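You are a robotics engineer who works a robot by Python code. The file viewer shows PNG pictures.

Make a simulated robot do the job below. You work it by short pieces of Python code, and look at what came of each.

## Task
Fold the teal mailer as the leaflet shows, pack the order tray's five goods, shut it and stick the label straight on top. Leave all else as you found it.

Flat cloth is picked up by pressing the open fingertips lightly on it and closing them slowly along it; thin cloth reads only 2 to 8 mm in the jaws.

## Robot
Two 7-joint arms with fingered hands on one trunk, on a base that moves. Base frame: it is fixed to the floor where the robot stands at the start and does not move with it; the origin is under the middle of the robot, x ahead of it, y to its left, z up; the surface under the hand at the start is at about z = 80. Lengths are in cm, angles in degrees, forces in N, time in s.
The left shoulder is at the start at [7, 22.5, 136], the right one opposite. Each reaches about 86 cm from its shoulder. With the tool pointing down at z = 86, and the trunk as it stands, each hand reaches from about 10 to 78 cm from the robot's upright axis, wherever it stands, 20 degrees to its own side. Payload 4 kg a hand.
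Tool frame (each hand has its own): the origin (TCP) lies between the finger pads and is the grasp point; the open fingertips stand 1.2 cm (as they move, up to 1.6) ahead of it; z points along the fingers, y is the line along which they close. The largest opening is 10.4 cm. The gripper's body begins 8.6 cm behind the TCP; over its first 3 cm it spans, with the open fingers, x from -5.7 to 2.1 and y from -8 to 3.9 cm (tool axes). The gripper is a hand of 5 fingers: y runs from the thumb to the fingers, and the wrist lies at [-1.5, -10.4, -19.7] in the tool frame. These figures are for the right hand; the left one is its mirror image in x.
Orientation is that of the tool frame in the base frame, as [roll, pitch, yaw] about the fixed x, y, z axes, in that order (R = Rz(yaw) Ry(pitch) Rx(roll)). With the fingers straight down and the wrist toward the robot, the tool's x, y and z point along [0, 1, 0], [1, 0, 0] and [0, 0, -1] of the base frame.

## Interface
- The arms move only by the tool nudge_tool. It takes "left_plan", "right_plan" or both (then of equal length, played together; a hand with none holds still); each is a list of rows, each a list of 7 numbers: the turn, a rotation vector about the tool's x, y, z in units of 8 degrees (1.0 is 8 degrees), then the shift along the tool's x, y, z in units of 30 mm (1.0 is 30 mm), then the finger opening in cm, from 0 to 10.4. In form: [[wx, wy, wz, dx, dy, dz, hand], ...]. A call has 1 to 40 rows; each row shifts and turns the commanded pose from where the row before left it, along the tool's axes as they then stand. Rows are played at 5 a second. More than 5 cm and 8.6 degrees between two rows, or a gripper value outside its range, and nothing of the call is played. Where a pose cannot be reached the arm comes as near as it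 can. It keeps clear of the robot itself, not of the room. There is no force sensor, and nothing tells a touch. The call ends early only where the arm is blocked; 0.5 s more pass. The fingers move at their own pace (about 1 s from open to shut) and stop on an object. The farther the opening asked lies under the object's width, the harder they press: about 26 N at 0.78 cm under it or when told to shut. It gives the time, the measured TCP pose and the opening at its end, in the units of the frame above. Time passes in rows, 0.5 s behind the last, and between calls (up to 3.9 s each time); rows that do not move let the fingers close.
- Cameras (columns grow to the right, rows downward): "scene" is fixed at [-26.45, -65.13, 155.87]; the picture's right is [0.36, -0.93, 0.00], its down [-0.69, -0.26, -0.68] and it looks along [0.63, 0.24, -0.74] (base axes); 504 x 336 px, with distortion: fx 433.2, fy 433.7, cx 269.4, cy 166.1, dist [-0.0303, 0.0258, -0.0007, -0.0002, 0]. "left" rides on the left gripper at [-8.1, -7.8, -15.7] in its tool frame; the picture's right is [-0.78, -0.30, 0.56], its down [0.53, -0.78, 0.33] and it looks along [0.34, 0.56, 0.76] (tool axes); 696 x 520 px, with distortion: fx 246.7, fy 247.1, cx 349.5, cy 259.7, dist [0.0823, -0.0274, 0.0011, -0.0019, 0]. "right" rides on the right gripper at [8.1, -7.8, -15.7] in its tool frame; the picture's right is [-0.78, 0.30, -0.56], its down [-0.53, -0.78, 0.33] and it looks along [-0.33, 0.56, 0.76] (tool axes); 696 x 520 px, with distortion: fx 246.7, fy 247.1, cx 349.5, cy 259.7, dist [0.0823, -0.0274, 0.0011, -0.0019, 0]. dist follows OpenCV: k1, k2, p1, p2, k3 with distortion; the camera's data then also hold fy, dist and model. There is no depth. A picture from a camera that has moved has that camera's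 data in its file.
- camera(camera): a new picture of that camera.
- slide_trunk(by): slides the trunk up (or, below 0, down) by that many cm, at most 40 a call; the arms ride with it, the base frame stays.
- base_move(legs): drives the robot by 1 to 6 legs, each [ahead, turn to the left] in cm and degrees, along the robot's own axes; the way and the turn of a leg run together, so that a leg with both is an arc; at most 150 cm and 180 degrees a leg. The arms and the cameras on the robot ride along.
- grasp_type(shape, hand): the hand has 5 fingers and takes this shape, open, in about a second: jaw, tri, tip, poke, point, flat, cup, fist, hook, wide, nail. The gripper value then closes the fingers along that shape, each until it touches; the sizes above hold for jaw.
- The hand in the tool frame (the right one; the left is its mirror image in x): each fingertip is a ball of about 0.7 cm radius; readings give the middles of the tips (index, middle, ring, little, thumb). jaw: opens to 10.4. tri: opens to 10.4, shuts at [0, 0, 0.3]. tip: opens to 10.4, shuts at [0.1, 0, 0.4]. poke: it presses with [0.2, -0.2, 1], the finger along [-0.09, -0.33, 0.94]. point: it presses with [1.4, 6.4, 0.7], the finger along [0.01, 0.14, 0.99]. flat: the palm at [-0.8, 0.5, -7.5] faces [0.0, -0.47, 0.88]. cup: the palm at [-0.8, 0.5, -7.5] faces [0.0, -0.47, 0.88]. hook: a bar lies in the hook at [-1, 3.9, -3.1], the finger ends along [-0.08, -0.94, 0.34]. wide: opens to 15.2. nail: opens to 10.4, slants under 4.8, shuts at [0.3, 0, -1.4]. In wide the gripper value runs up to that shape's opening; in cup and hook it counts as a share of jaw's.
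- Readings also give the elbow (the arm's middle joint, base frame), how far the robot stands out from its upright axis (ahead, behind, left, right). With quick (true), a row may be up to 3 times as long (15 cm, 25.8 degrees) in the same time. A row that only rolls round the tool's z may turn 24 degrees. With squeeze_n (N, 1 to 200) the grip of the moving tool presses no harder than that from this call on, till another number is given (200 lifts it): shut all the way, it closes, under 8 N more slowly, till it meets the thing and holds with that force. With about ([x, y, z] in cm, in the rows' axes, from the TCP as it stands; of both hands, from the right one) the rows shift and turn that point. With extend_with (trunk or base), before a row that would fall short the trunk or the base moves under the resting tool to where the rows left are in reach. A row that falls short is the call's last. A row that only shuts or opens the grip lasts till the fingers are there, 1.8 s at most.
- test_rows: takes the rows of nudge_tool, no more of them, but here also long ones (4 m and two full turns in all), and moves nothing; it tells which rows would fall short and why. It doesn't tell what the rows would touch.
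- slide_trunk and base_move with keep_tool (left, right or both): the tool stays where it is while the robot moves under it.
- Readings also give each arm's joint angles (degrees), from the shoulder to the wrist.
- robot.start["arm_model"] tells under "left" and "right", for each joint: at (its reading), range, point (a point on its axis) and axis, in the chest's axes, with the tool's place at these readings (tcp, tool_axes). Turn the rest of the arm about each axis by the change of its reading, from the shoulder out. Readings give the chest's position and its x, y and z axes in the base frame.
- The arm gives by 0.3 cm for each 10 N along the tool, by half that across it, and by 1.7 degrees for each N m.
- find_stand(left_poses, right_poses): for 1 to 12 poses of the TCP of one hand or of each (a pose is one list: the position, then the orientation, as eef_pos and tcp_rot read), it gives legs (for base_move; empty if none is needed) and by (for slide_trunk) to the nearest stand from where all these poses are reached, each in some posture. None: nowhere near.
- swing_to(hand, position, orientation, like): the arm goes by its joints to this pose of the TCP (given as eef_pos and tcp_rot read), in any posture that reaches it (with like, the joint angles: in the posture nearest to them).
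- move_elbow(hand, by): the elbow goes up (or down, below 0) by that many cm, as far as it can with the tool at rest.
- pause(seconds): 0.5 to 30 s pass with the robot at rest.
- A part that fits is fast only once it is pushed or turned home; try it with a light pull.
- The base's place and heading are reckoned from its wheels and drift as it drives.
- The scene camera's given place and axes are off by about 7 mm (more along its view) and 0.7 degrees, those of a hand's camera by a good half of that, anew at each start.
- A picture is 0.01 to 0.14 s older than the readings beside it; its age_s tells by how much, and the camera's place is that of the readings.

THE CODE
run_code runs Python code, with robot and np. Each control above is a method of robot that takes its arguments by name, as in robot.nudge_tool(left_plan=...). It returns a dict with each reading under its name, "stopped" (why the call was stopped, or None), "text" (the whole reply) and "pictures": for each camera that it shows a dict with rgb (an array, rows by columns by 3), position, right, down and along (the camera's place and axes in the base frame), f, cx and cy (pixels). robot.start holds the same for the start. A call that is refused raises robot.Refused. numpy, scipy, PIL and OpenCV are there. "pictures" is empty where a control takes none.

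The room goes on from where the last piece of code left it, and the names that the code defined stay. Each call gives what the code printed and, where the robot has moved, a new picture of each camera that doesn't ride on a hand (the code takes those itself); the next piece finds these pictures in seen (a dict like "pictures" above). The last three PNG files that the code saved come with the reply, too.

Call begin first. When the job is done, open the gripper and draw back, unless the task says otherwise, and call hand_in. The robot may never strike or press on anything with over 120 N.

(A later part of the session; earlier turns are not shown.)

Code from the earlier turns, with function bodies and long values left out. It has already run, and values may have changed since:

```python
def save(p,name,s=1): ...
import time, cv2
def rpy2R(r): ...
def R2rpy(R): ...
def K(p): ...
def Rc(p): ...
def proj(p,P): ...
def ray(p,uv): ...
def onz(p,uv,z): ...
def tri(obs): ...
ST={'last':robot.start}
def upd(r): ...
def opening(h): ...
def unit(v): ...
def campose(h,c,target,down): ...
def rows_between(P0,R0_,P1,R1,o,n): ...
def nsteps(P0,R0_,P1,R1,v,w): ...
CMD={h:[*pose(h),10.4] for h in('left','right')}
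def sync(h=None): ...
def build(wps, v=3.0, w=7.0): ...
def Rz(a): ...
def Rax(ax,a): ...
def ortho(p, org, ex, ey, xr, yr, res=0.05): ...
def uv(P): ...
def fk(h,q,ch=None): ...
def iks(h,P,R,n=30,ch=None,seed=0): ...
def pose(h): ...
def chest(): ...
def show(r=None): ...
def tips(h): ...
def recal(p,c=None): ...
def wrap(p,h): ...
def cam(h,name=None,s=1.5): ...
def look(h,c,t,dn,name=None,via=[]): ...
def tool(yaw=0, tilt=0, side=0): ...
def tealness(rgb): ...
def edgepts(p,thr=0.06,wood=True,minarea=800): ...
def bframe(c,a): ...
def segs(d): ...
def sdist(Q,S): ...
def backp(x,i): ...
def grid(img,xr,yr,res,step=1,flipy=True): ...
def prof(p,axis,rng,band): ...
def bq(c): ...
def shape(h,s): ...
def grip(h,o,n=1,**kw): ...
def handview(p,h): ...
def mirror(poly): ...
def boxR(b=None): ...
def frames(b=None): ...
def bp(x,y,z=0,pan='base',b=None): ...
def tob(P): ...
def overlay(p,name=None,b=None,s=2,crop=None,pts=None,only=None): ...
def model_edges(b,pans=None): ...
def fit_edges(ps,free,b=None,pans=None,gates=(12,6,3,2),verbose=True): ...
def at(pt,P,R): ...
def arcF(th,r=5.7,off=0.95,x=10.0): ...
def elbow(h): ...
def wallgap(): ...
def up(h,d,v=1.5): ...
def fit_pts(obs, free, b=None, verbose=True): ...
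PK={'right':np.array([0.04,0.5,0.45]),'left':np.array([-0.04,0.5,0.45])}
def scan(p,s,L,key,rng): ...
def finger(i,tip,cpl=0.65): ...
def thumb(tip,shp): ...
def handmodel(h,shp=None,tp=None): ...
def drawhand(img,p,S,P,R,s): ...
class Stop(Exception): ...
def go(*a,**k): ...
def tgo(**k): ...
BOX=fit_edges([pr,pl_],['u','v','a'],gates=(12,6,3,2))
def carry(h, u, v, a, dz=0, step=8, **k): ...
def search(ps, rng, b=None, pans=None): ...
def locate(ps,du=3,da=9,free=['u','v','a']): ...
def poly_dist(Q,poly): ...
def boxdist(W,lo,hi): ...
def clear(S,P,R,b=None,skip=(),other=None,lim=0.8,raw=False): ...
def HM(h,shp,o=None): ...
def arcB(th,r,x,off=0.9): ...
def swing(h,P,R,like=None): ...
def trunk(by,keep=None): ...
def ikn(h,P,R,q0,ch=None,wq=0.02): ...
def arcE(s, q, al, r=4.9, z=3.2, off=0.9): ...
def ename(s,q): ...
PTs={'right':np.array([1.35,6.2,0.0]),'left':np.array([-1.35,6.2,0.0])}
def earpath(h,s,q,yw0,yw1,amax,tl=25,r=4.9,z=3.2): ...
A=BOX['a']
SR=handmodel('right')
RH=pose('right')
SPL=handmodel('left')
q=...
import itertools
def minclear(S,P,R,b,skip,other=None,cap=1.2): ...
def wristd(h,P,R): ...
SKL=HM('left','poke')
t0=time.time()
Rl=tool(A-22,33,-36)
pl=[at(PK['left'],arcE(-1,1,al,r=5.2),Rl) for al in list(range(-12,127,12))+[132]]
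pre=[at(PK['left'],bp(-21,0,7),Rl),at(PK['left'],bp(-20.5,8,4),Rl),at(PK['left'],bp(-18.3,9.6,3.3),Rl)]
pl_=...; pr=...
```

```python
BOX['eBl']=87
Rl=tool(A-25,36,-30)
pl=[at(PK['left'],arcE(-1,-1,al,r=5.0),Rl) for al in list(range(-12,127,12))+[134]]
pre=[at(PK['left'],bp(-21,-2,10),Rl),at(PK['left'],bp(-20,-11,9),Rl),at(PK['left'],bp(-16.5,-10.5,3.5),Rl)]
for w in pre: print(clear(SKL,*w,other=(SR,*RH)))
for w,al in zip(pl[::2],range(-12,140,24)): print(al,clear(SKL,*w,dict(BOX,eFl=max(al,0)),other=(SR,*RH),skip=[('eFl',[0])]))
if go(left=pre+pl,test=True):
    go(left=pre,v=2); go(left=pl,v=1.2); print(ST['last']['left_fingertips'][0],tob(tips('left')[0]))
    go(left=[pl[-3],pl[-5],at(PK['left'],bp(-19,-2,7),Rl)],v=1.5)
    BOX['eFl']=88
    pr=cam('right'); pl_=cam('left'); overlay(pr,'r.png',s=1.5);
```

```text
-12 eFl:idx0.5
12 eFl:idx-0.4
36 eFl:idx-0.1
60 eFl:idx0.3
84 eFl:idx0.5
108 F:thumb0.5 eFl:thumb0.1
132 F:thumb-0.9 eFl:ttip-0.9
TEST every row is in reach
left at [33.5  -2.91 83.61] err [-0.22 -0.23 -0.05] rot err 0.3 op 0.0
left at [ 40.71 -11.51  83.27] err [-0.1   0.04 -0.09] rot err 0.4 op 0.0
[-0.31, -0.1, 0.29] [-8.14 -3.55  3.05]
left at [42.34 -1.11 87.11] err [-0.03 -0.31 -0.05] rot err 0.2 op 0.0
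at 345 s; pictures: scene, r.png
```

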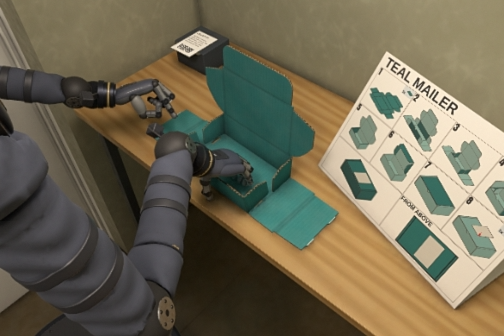

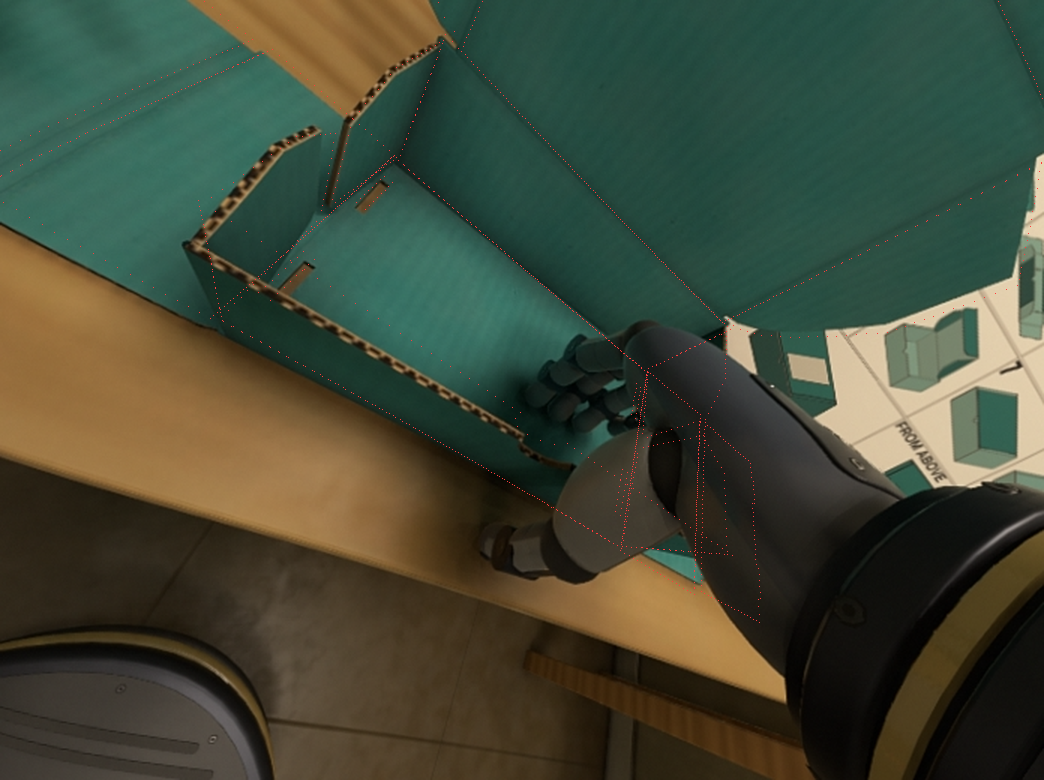

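```python
BOX.update(fit_edges([pr,pl_],['u','v','a'],gates=(6,3,2)))
BOX.update(fit_pts([(pr,1.5,[('F',-11,-13.66,189,244),('F',-1.1,-13.66,521,437),('eFl',-17.43,-11.87,318,129),('eFl',-14.94,-13.2,274,150),('eBl',-17.43,11.87,346,120),('B',-11,13.7,441,38)])],['F','eFl','eBl','B']))
overlay(pr,'r.png',s=1.5); overlay(pl_,'l.png',s=1.5);
```

```text
{'u': 43.24, 'v': -20.43, 'a': -3.02} n 409 of 491 rms 0.72
{'F': 82.6, 'eFl': 85.3, 'eBl': 85.5, 'B': 87.3} res [-7. -7. -2.  0. -0.  1.  1. -3. -0.  0.  1. -1.]
at 345 s; pictures: r.png, l.png
```

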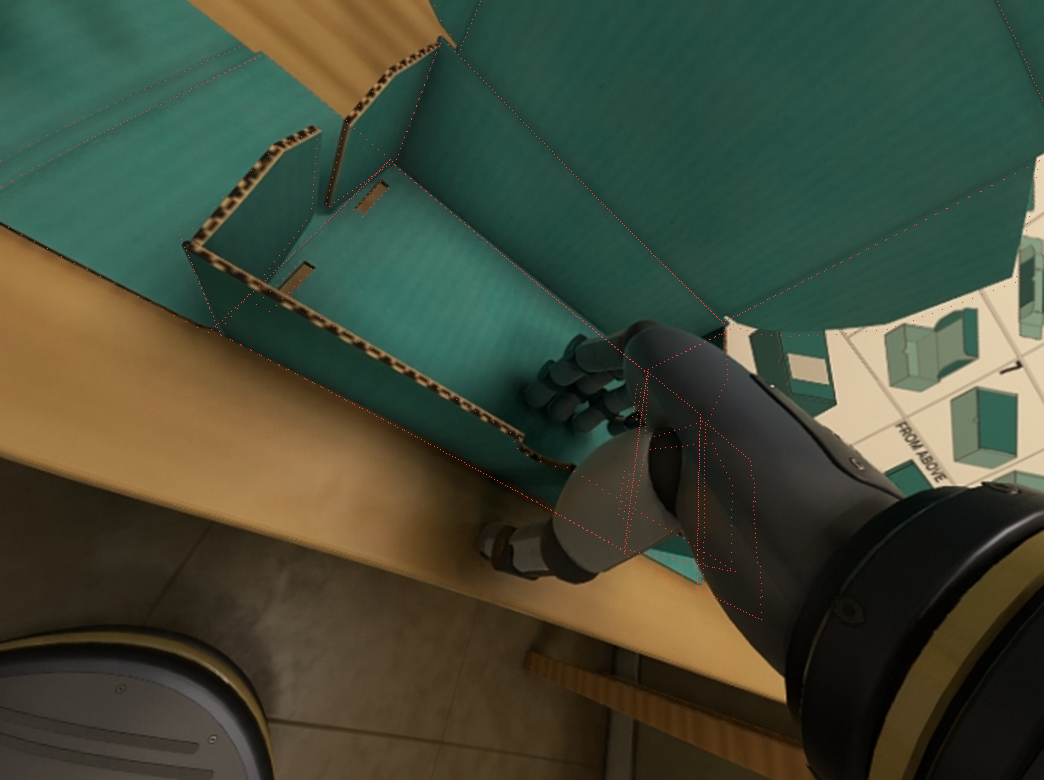

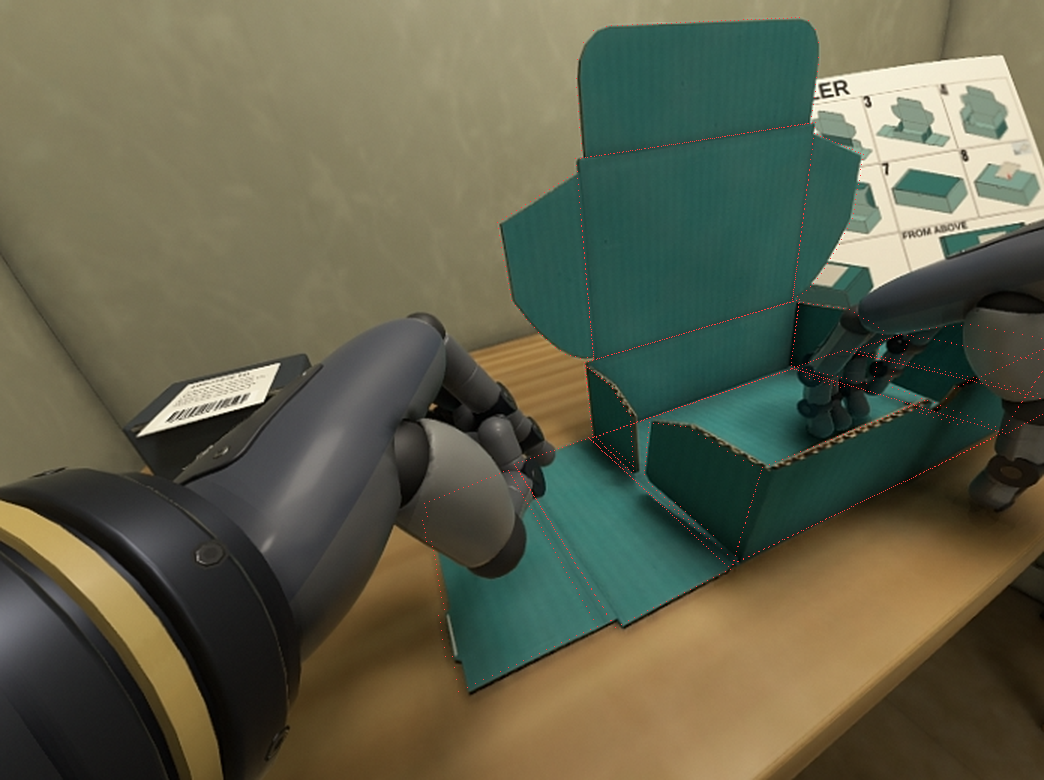

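```python
A=BOX['a']; Rl=tool(A-20,45,-15)
pl=[at(PK['left'],bp(-16,-9,10),Rl),at(PK['left'],bp(-9,-10.5,5.6),Rl),at(PK['left'],arcF(99,5.6,x=-9),Rl)]
for w in pl: print(clear(SKL,*w,dict(BOX,F=95),other=(SR,*RH)))
tgo(left=pl[:2],v=2); go(left=pl[2],v=0.7); print(ST['last']['left_fingertips'][0],tob(tips('left')[0])); p1=cam('right'); go(left=pl[1],v=1)
pr=cam('right'); BOX['F']=88; overlay(pr,'r.png',s=1.5); overlay(p1,'a.png',s=1.5)
tgo(left=[at(PK['left'],bp(-16,-12,13),Rl),([27,14,97],tool(-30,30))],v=2.5); show()
```

```text
F:itip-0.4
left at [ 32.53 -10.78  85.41] err [-0.09 -0.19 -0.27] rot err 0.6 op 0.0
left at [ 36.05 -10.94  85.52] err [-0.11 -0.16 -0.24] rot err 0.5 op 0.0
[-0.33, -0.04, 0.24] [-8.7  -7.68  5.3 ]
left at [ 32.53 -10.83  85.48] err [-0.09 -0.23 -0.2 ] rot err 0.5 op 0.0
left at [27.08 14.06 96.88] err [ 0.08  0.06 -0.12] rot err 0.2 op 0.0
t 352.8 stopped: None chest [ -8.1  -10.16 133.66]
  left [27.08 14.06 96.88] [149.9   0.1  59.9] op 0.0 poke q [-49.  54.   3. 130.  19.  -5.  19.] el [-13.65  39.17 119.73]
  right [ 37.45 -22.57  81.54] [180.    0.4  85.5] op 6.4 jaw q [  6.  20. -41. 100.  -9. -66.  52.] el [  3.33 -43.16 102.88]
at 353 s; pictures: scene, r.png, a.png
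```

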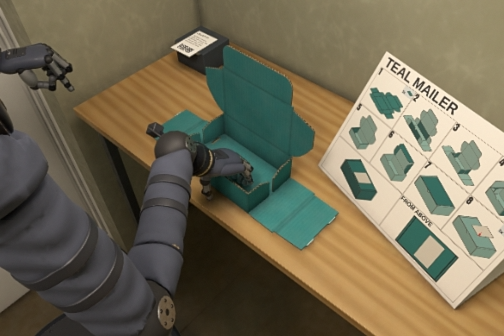

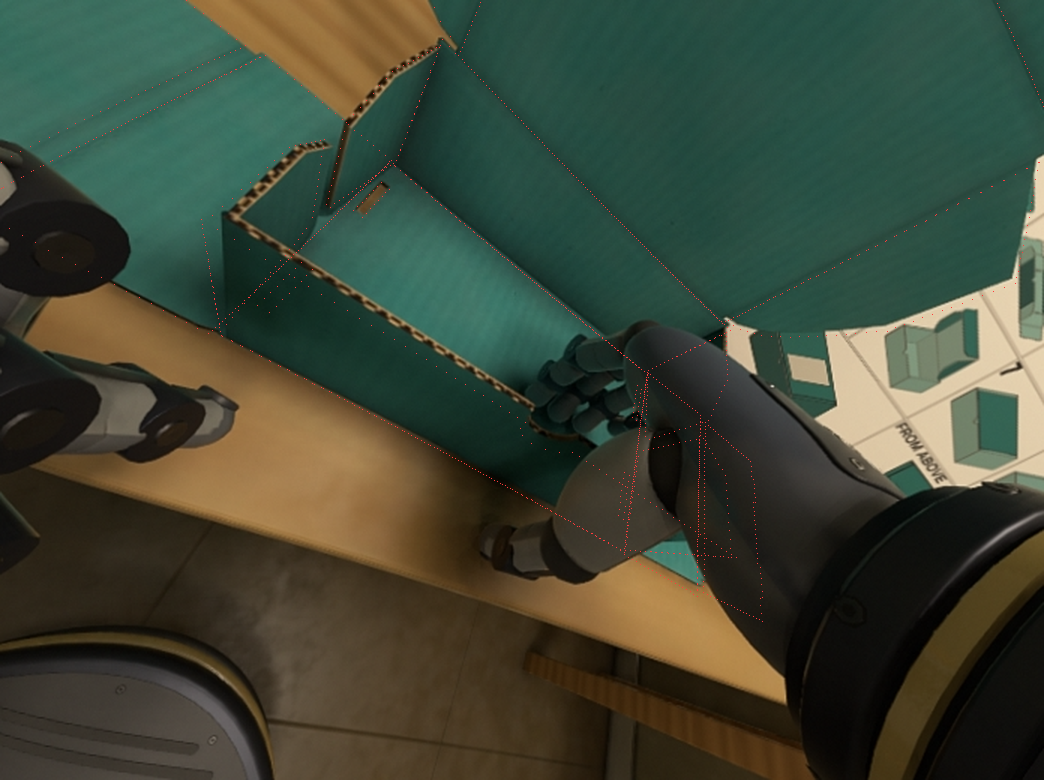

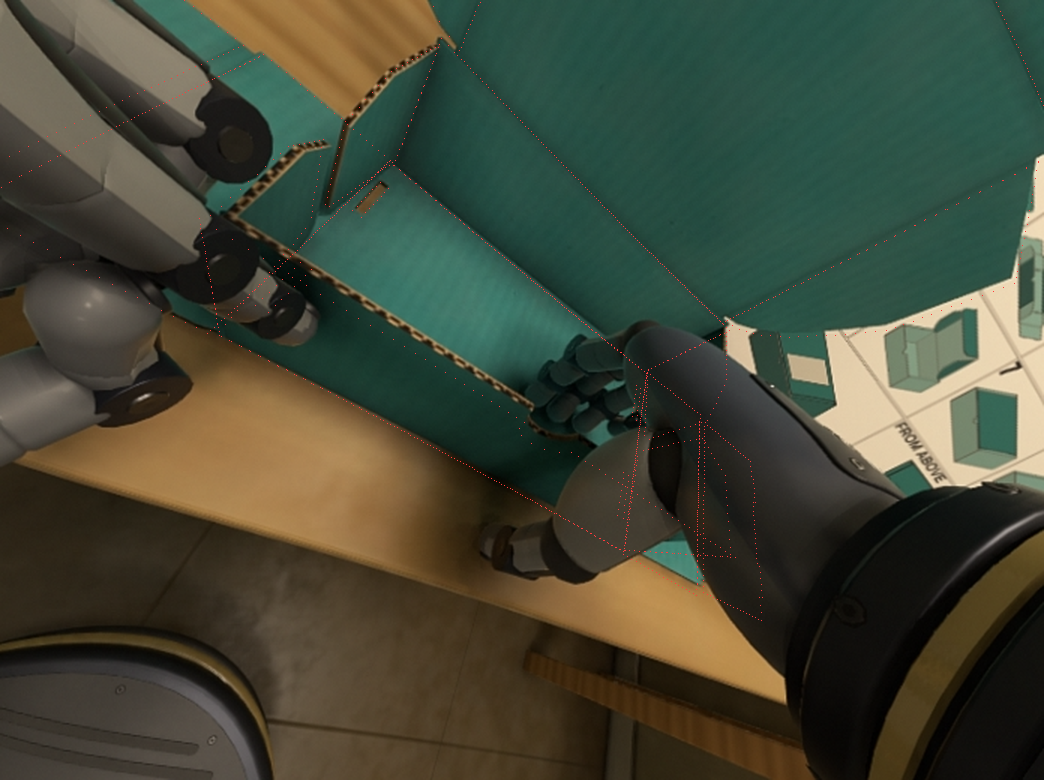

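```python
def wallgap():
    e=elbow('left'); return float(min(np.hypot(max(0,31-e[0]),max(0,34.3-e[1])),52-e[1]))
BOX['F']=92
go(right=(bp(2.5,-6.6,4.3),tool(A)),v=1.0); sync('right'); go(right=(bp(3,-6.8,4.3),tool(A)),v=1); grip('right',0)
carry('right',42,-11,3); carry('right',40.5,-9.5,35)
pr=cam('right'); pl_=cam('left'); locate([pr,pl_]); 
carry('right',39.3,-10,60)
grip('right',5)
pr=cam('right'); pl_=cam('left'); locate([pr,pl_]); A=BOX['a']; show()
overlay(pr,'r.png',s=1.5); overlay(pl_,'l.png',s=1.5);
```

```text
right at [ 36.59 -22.8   84.33] err [ 0.06 -0.23 -0.09] rot err 0.7 op 6.42
right at [ 36.33 -23.16  84.45] err [ 0.04 -0.1   0.03] rot err 0.5 op 6.42
right at [ 35.23 -14.31  84.61] err [-0.14  0.04  0.19] rot err 0.5 op 0.0
right at [ 36.52 -15.72  84.34] err [-0.13  0.14 -0.08] rot err 0.4 op 0.0
{'u': 41.84, 'v': -10.7, 'a': 21.06} n 666 of 668 rms 0.61
right at [ 38.44 -17.07  84.47] err [-0.06  0.2   0.05] rot err 0.6 op 0.0
{'u': 40.02, 'v': -10.1, 'a': 57.35} n 419 of 427 rms 0.64
t 368.0 stopped: None chest [ -8.07 -10.24 133.84]
  left [27.18 13.96 96.76] [150.    0.2  59.9] op 0.0 poke q [-49.  54.   3. 130.  19.  -5.  19.] el [-13.55  39.   119.34]
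  right [ 38.26 -17.15  84.38] [179.6  -0.2 164.1] op 4.94 jaw q [ 36.  33. -66.  88.  68. -47. -35.] el [ 15.76 -49.42 111.5 ]
at 368 s; pictures: scene, r.png, l.png
```

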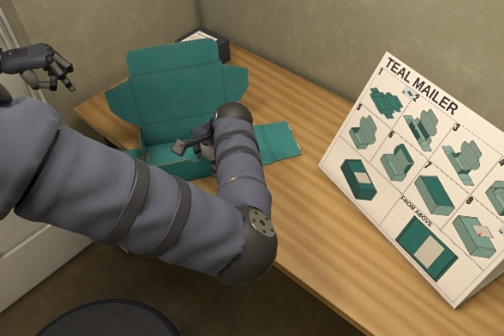

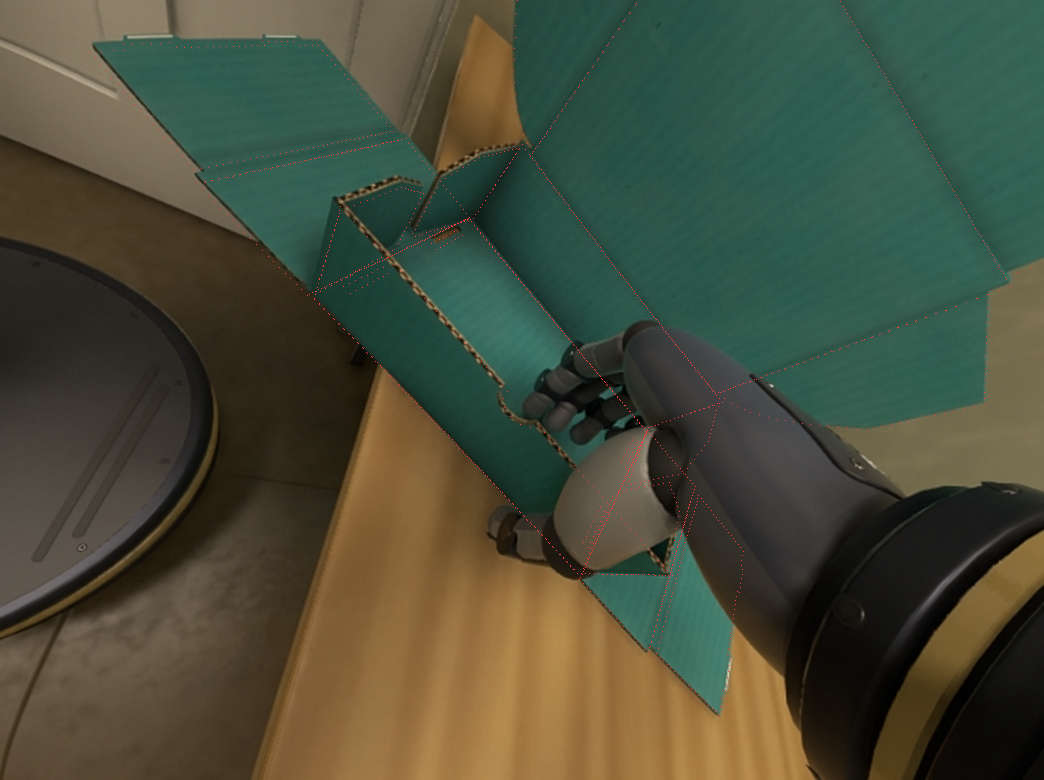

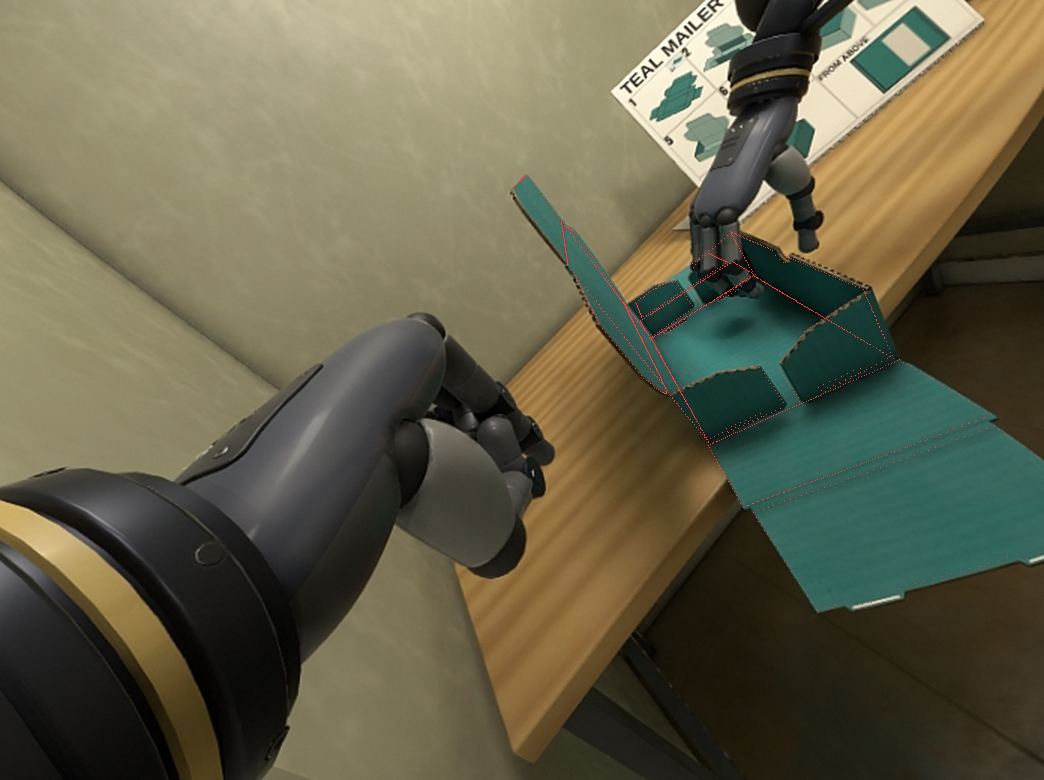

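```python
shape('left','jaw'); grip('left',10.4)
go(right=(bp(3,-6.8,9.5),tool(A)),v=1.5); tgo(right=(bp(3.5,-0.5,9.5),tool(A+30),6.5),v=2)
tgo(left=([22,16,91],tool(-25,50)),v=2.5)
trunk(-13,'right'); show()
RH=(bp(3.5,-0.5,0.55),tool(A+30)); SR=HM('right','jaw',6.5); print(clear(SR,*RH))
tgo(right=RH,v=1.0); print(tob(tips('right')[[0,4]]))
def sidepts(S,phi,r=None,ro=None,off=0.9):
    e=lambda b:np.array([np.cos(np.radians(b)),np.sin(np.radians(b))]); n=lambda b:np.array([np.sin(np.radians(b)),-np.cos(np.radians(b))])
    if ro is not None: return ro*e(S)+off*n(S)
    return 6.8*e(S)+0.68*e(S+phi/2)+r*e(S+phi)+off*n(S+phi)
def jawpose(s,f,tl,op,y=-1.0):
    # s side (+1 right hand/side), f=(out,z) of finger centre
    R=tool(BOX['a']+90*s,tl); return (bp(s*(11.3+f[0]),y,f[1])-R@np.array([0,0.65+op*0.505,0.38]),R,op)
def jaw2(s,f,t,y=-1.0):
    d=np.array(f)-t; return jawpose(s,f,np.degrees(np.arctan2(d[1],-d[0])),max(0,np.linalg.norm(d)-1.4),y)
def sstate(s,S,phi): 
    n='r' if s>0 else 'l'; return dict(BOX,**{'S'+n:S,'M'+n:phi/2,'I'+n:phi/2})
def sidepath(s):
    P=[]
    for S,tl,op in((0,76,10.4),(15,76,10.4),(30,76,10.4),(45,75,9),(60,74,7.5),(75,72,6),(88,70,5)):
        P.append((jawpose(s,sidepts(S,0,ro=5.6),tl,op),S,0))
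    P.append((jawpose(s,sidepts(90,0,r=0.5),70,4.5),90,0))
    P.append((jawpose(s,sidepts(90,15,r=2.2),68,4.5),90,15))
    for phi,r,zt in((35,3.0,4.6),(55,3.6,4.8),(75,4.0,4.6),(95,4.2,4.2),(115,4.3,3.9),(135,4.3,3.6),(150,4.3,3.2),(165,4.3,2.9),(178,4.3,2.7)):
        P.append((jaw2(s,sidepts(90,phi,r=r),np.array([0.95,zt])),90,phi))
    return P
SPth=sidepath(-1)
for w,S,phi in SPth: print(S,phi,'op %.1f tilt %.0f'%(w[2],np.degrees(np.arccos(-w[1][2,2]))),clear(HM('left','jaw',w[2]),w[0],w[1],sstate(-1,S,phi),other=(SR,*RH),lim=0.5))
pre=[jawpose(-1,(18,-2),70,10.4),jawpose(-1,(15,-2.2),76,10.4),jawpose(-1,(5.6,-2.0),76,10.4)]
for w in pre: print(clear(HM('left','jaw',w[2]),w[0],w[1]))
go(left=pre+[w for w,_,_ in SPth],test=True)
```

```text
right at [ 38.89 -17.4   89.58] err [ 0.01  0.04 -0.04] rot err 0.4 op 4.96
right at [ 42.52 -12.19  89.6 ] err [-0.17  0.21 -0.02] rot err 0.5 op 6.27
left at [21.96 15.86 90.71] err [-0.04 -0.14 -0.29] rot err 0.2 op 9.68
t 377.3 stopped: None chest [ -8.03 -10.2  120.67]
  left [22.05 15.86 77.82] [129.9   0.   64.8] op 9.68 jaw q [-51.  37.  -2. 108.  11.  35.  12.] el [-19.69  32.24 102.67]
  right [ 42.54 -12.17  89.64] [179.6  -0.1 177.6] op 6.27 jaw q [ 57.  28. -64.  92.  82. -68. -36.] el [ 24.15 -46.64 105.09]
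base:mtip-0.7 table:mtip-0.5
right at [ 42.78 -12.4   81.38] err [0.09 0.01 0.71] rot err 0.4 op 6.24
[[ 1.16  2.57  0.86]
 [ 5.66 -3.99  0.94]]
0 0 op 10.4 tilt 76 Sl:mid-0.5 Ml:mid-0.5 Il:mid-0.9
15 0 op 10.4 tilt 76 Sl:mid-0.1 Ml:mid-0.2 Il:mid-0.1
30 0 op 10.4 tilt 76 Sl:rtip0.1 Ml:mid0.2 Il:mid0.3
45 0 op 9.0 tilt 75 Sl:mtip0.1 Ml:mid0.3 Il:mid0.4
60 0 op 7.5 tilt 74 Sl:mtip0.1 Ml:mtip0.4
75 0 op 6.0 tilt 72 Sl:mtip0.1
88 0 op 5.0 tilt 70 eBl:mtip0.3 eFl:itip0.2 Sl:mtip0.1
90 0 op 4.5 tilt 70 Sl:mtip0.5 Ml:mtip0.2 Il:mtip0.1
90 15 op 4.5 tilt 68 Il:mtip0.1
90 35 op 4.8 tilt 70 eFl:ttip-0.0 Sl:ttip0.1 Il:mtip-0.0
90 55 op 5.1 tilt 56 eFl:ttip-0.1 Sl:ttip0.1 Il:mtip-0.1
90 75 op 5.4 tilt 43 eFl:ttip-0.1 Sl:ttip0.1 Il:mtip-0.1
90 95 op 5.3 tilt 32 eFl:ttip-0.1 Sl:ttip0.0 Il:mtip-0.1
90 115 op 4.8 tilt 21 eFl:ttip-0.2 Sl:ttip-0.0 Il:mtip-0.2
90 135 op 4.0 tilt 11 eFl:ttip-0.2 Sl:ttip-0.1 Il:mtip-0.2
90 150 op 3.2 tilt 6 eFl:ttip-0.3 Sl:ttip-0.1 Il:mtip-0.3
90 165 op 2.2 tilt 1 eFl:ttip-0.3 Sl:ttip-0.1 Il:mtip-0.3
90 178 op 1.3 tilt 3 eFl:ttip-0.4 Sl:ttip-0.2 Il:mtip-0.4


Sl:mid0.6 Ml:mid0.5 Il:mid0.2
TEST every row is in reach
at 380 s; pictures: scene
```

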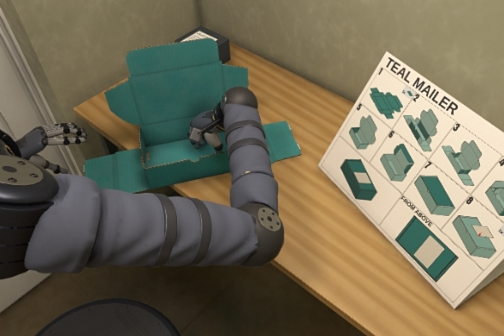

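```python
go(left=pre,v=2); print(ST['last']['left_fingertips'])
go(left=[w for w,_,_ in SPth[:6]],v=0.8); print(ST['last']['left_fingertips'],tob(tips('left')))
BOX.update(sstate(-1,72,0))
pr=cam('right'); pl_=cam('left'); overlay(pr,'r.png',s=1.5); overlay(pl_,'l.png',s=1.5);
```

```text
left at [23.68 -0.95 72.45] err [-0.05 -0.1  -0.04] rot err 0.6 op 9.76
[[-0.61, 5.83, 0.29], [0.99, 5.92, 0.36], [2.7, 6.02, 0.12], [4.28, 5.74, -1.9], [-0.06, -5.97, 0.1]]
left at [26.65 -2.62 81.79] err [-0.1   0.16 -0.12] rot err 0.4 op 5.76
[[-0.56, 3.56, 0.41], [1.1, 3.82, 0.3], [2.83, 3.74, -0.02], [4.26, 3.95, -1.23], [0.08, -3.78, 0.28]] [[-13.77  -1.47   4.92]
 [-13.8    0.19   5.2 ]
 [-14.14   1.92   5.23]
 [-15.23   3.34   5.81]
 [-16.21  -0.84  -2.01]]
at 390 s; pictures: scene, r.png, l.png
```

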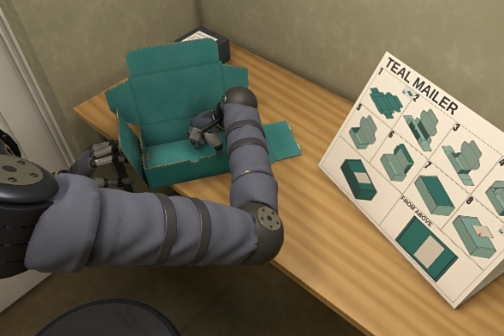

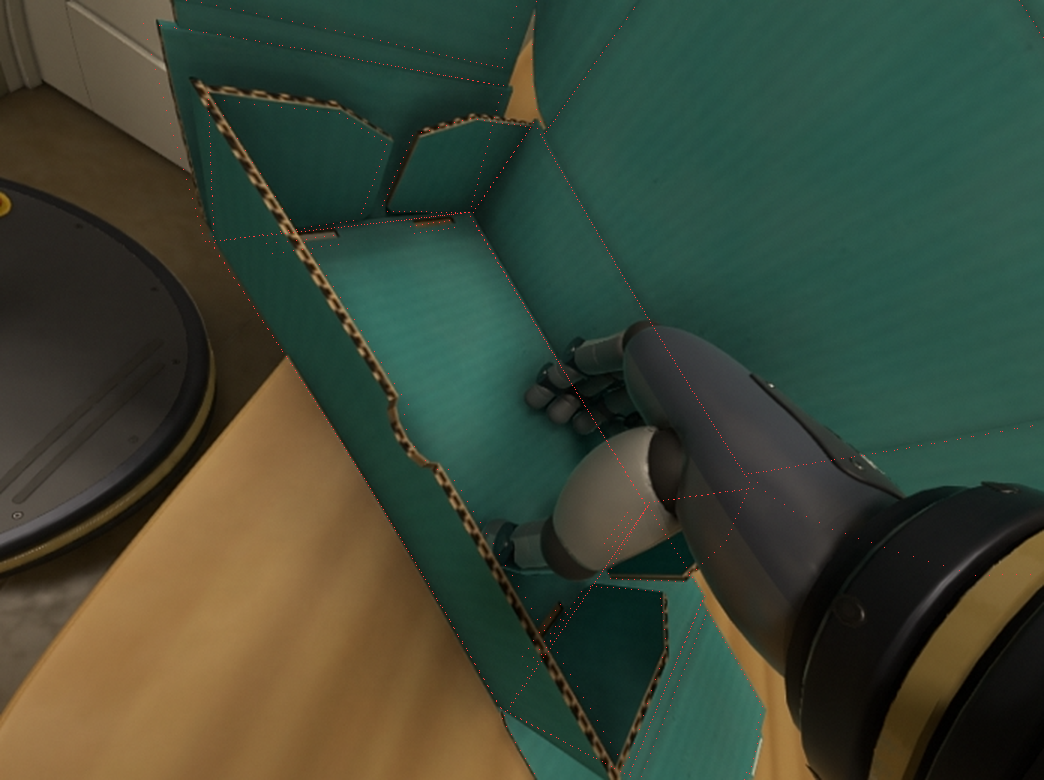

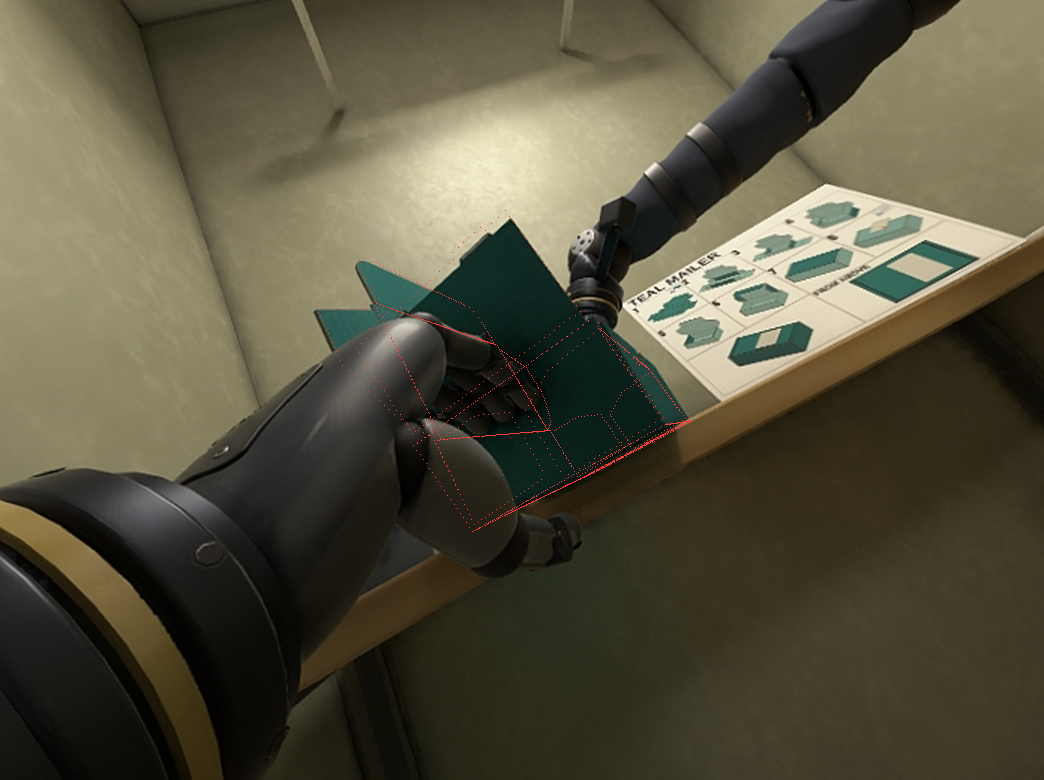

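```python
go(left=[w for w,_,_ in SPth[6:12]],v=0.7,w=4); print(ST['last']['left_fingertips'],tob(tips('left')))
BOX.update(sstate(-1,90,75))
pr=cam('right'); pl_=cam('left'); overlay(pr,'r.png',s=1.5); overlay(pl_,'l.png',s=1.5);
```

```text
left at [31.   -5.55 87.28] err [-0.06 -0.01 -0.06] rot err 0.4 op 5.4
[[-0.6, 3.38, 0.41], [1.15, 3.46, 0.43], [2.74, 3.56, 0.01], [4.27, 3.66, -1.26], [-0.01, -3.51, 0.28]] [[ -7.28  -1.62   9.15]
 [ -7.22   0.13   9.19]
 [ -7.44   1.71   9.57]
 [ -8.24   3.24  10.57]
 [-12.43  -1.07   4.57]]
at 395 s; pictures: scene, r.png, l.png
```

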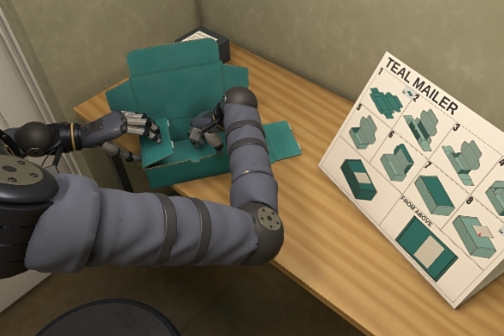

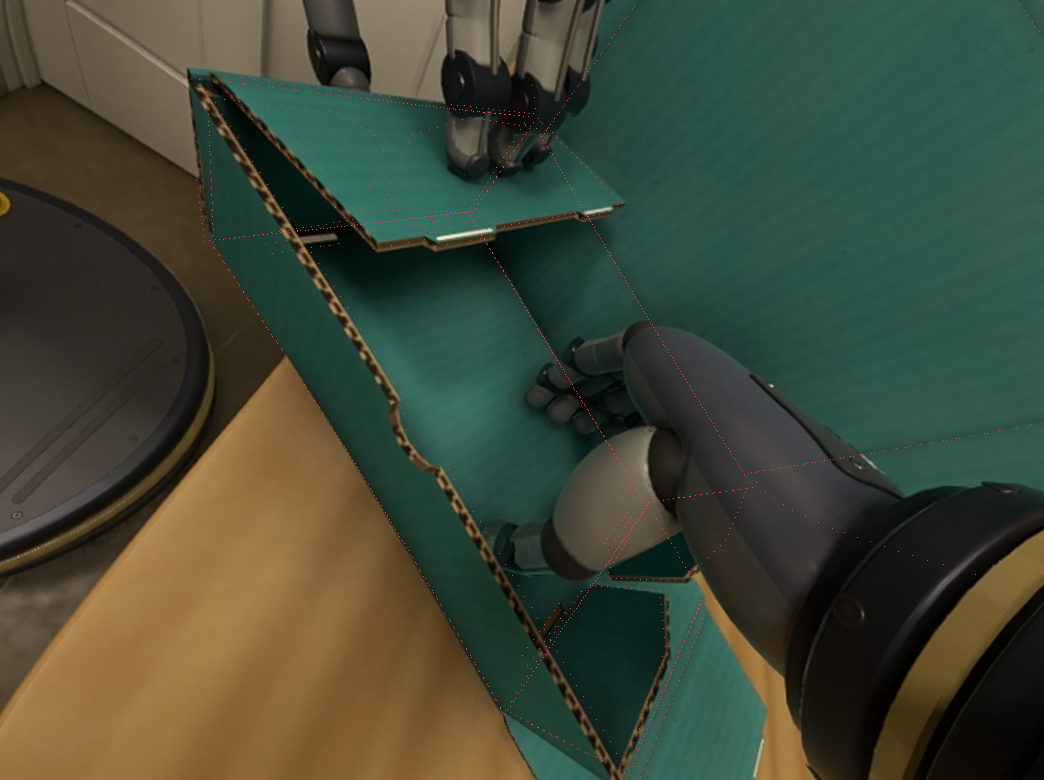

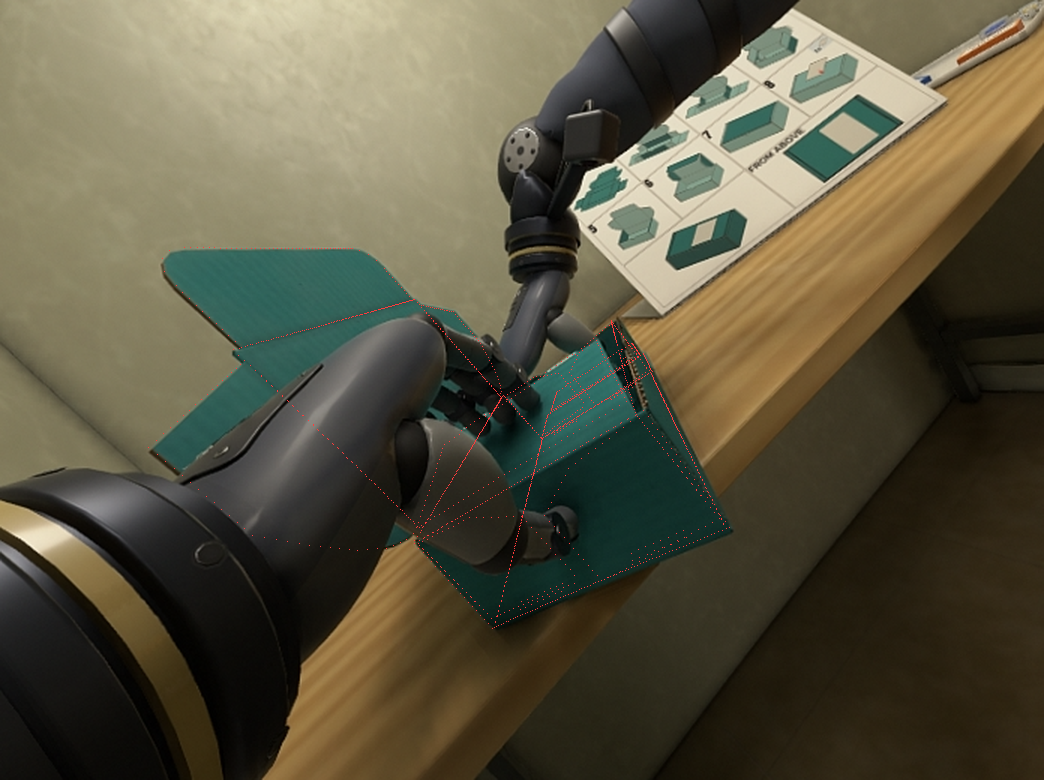

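```python
go(left=[w for w,_,_ in SPth[12:16]],v=0.6,w=3); print(ST['last']['left_fingertips'],tob(tips('left')))
BOX.update(sstate(-1,90,150))
pr=cam('right'); overlay(pr,'a.png',s=3,crop=(100,20,420,260))
go(left=[w for w,_,_ in SPth[16:]],v=0.4,w=3); print(ST['last']['left_fingertips'],tob(tips('left')))
BOX.update(sstate(-1,90,178))
pr=cam('right'); pl_=cam('left'); overlay(pr,'r.png',s=3,crop=(100,20,420,260),only=[]); overlay(pl_,'l.png',s=1.5);
```

```text
left at [31.05 -5.51 84.03] err [-0.02  0.03  0.08] rot err 0.4 op 3.39
[[-0.57, 2.26, 0.38], [1.04, 2.37, 0.46], [2.77, 2.17, 0.01], [4.28, 2.19, -1.26], [0.0, -2.27, 0.33]] [[ -7.74  -1.56   3.77]
 [ -7.62   0.05   3.7 ]
 [ -7.86   1.78   4.12]
 [ -7.97   3.3    5.38]
 [-12.25  -0.98   3.34]]
left at [30.53 -5.11 83.64] err [ 0.18 -0.02  0.52] rot err 0.5 op 2.26
[[-0.6, 1.75, 0.28], [1.12, 1.87, 0.32], [2.78, 1.68, -0.02], [4.33, 1.66, -1.17], [-0.02, -1.55, 0.18]] [[ -8.95  -1.52   3.15]
 [ -8.83   0.21   3.11]
 [ -9.01   1.86   3.46]
 [ -8.98   3.41   4.61]
 [-12.24  -0.94   3.42]]
at 400 s; pictures: scene, a.png, r.png, l.png
```

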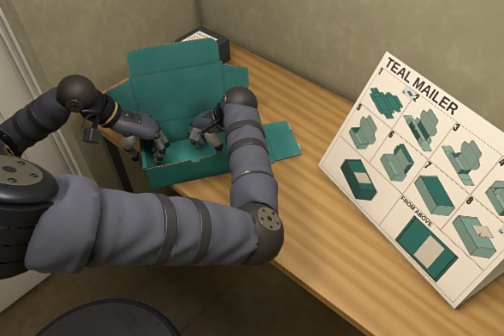

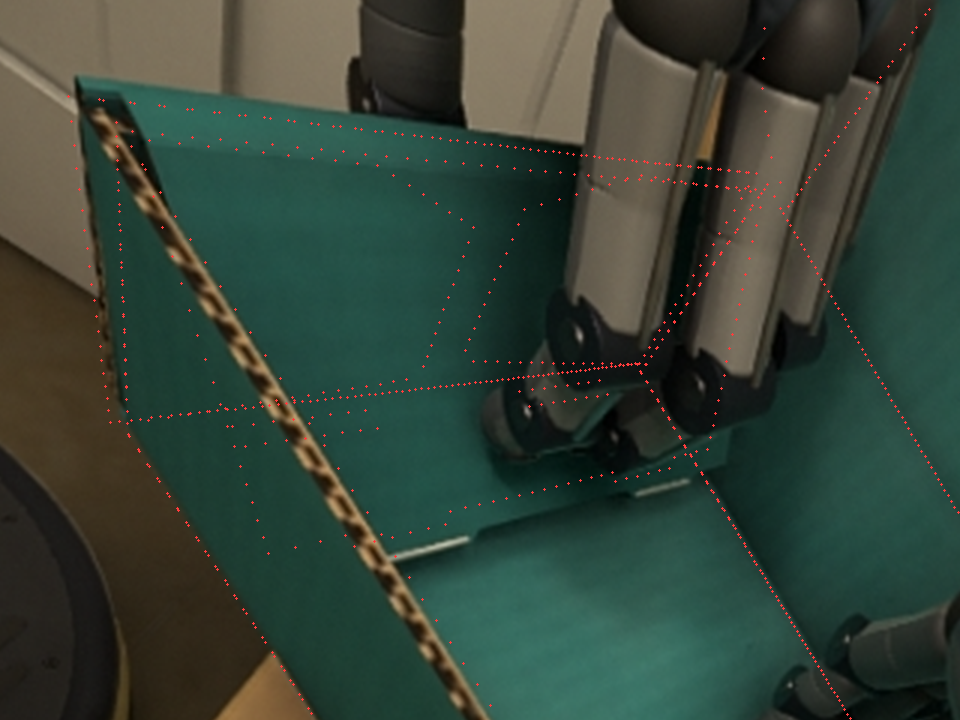

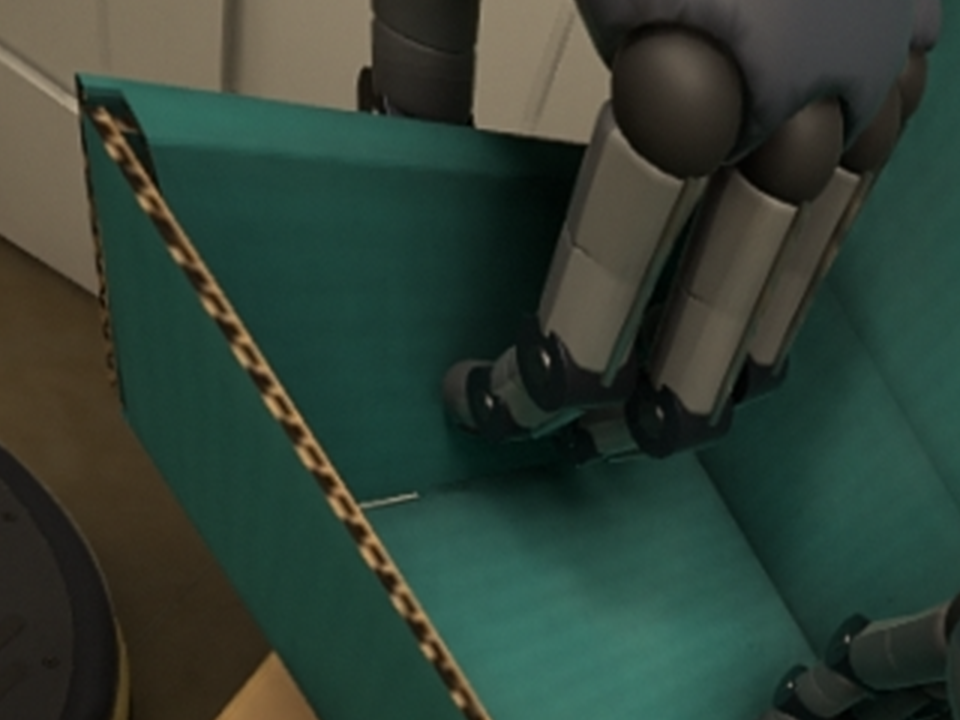

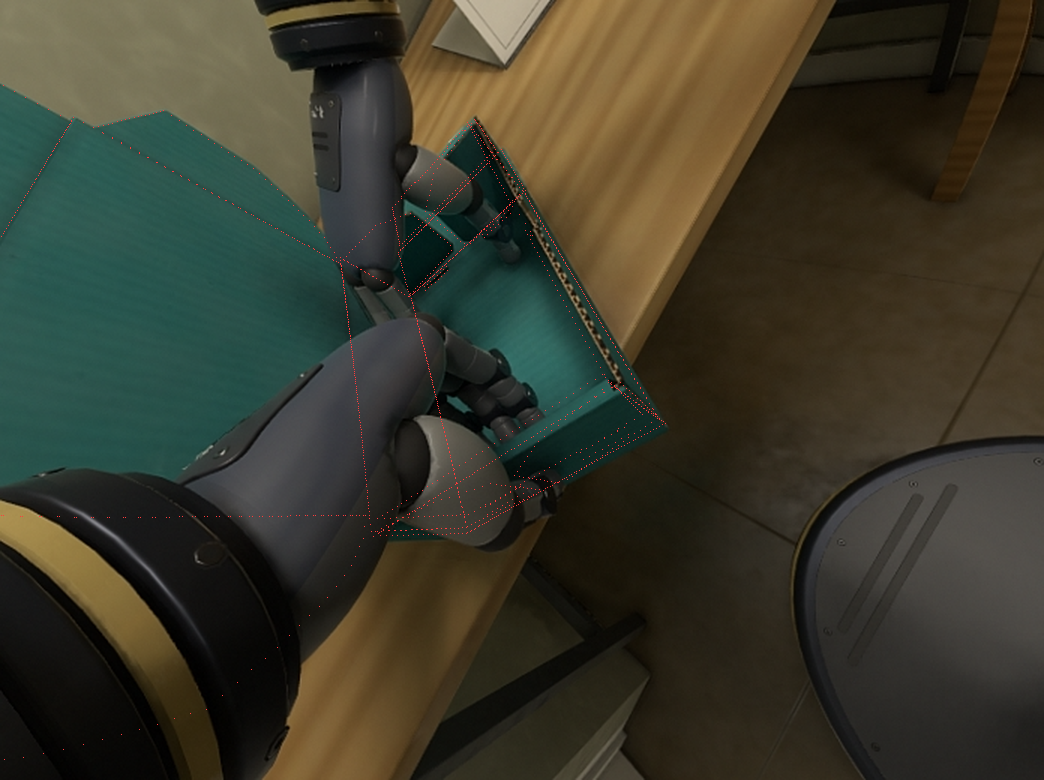

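```python
P,R,o=CMD['left']
go(left=(P+[0,0,0.5],R,1.3),v=0.25); print(ST['last']['left_fingertips'],tob(tips('left'))[[0,1,4]])
go(left=(P+[0,0,0.9],R,0.8),v=0.2); print(ST['last']['left_fingertips'],tob(tips('left'))[[0,1,4]])
pr=cam('right'); pl_=cam('left'); overlay(pr,'r.png',s=3,crop=(100,20,420,260),only=['base']);
```

```text
left at [30.55 -5.11 83.58] err [ 0.2  -0.02 -0.04] rot err 0.5 op 1.96
[[-0.63, 1.57, 0.41], [1.12, 1.87, 0.32], [2.78, 1.68, -0.02], [4.33, 1.66, -1.17], [0.01, -1.35, 0.25]] [[ -9.11  -1.53   2.97]
 [ -8.82   0.22   3.04]
 [-12.02  -0.91   3.28]]
left at [30.55 -5.1  83.63] err [ 0.2  -0.01 -0.39] rot err 0.3 op 1.91
[[-0.63, 1.57, 0.41], [1.1, 1.73, 0.36], [2.77, 1.59, -0.08], [4.33, 1.66, -1.17], [0.02, -1.6, 0.17]] [[ -9.12  -1.53   3.01]
 [ -8.97   0.2    3.05]
 [-12.28  -0.89   3.44]]
at 401 s; pictures: scene, r.png
```

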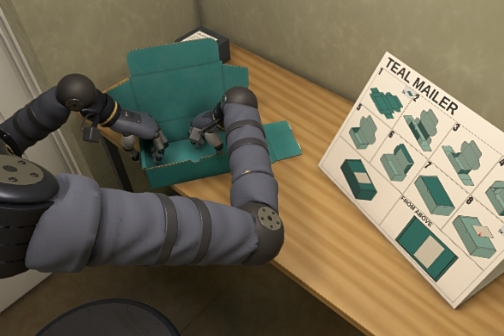

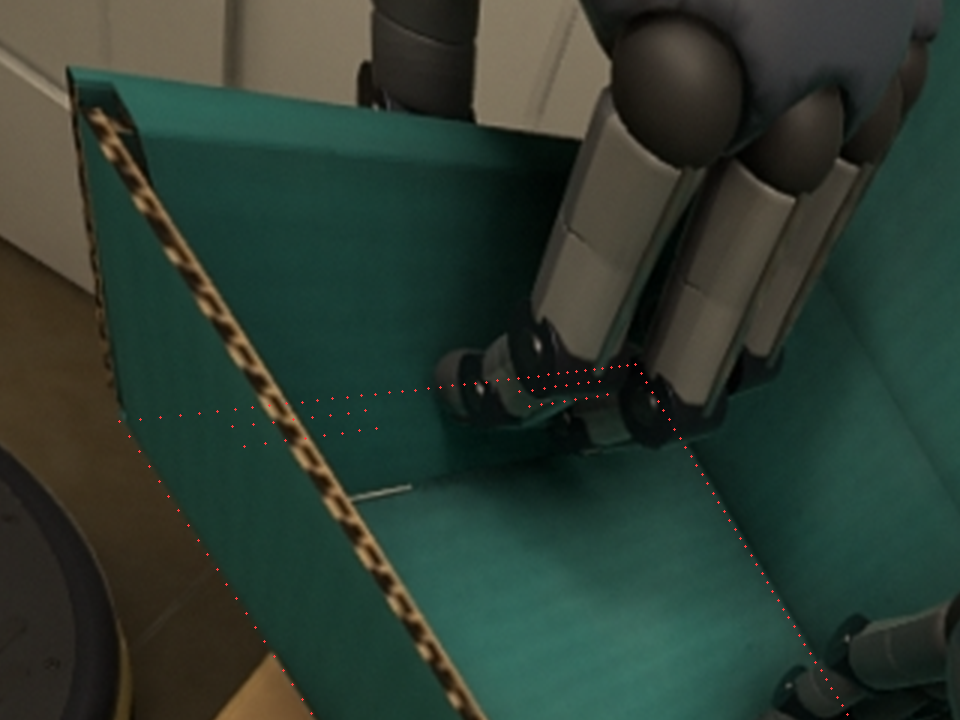

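```python
R1_=tool(A-90,16); tb=np.array([0,-1.4,0.25])
piv=P+[0,0,0.55]+R@tb
go(left=(piv-R1_@tb,R1_,0.8),v=0.3,w=1.5); print(ST['last']['left_fingertips'],tob(tips('left'))[[0,1,4]])
pr=cam('right'); pl_=cam('left'); overlay(pr,'r.png',s=3,crop=(100,20,420,260),only=['base']);
```

```text
left at [30.31 -5.11 83.94] err [ 0.07 -0.1  -0.19] rot err 0.6 op 0.95
[[-0.59, 0.88, 0.32], [1.09, 1.02, 0.25], [2.71, 1.18, 0.01], [4.31, 1.31, -1.23], [-0.02, -1.15, 0.14]] [[ -9.93  -1.63   3.75]
 [ -9.82   0.05   3.85]
 [-11.94  -1.07   3.38]]
at 404 s; pictures: scene, r.png
```

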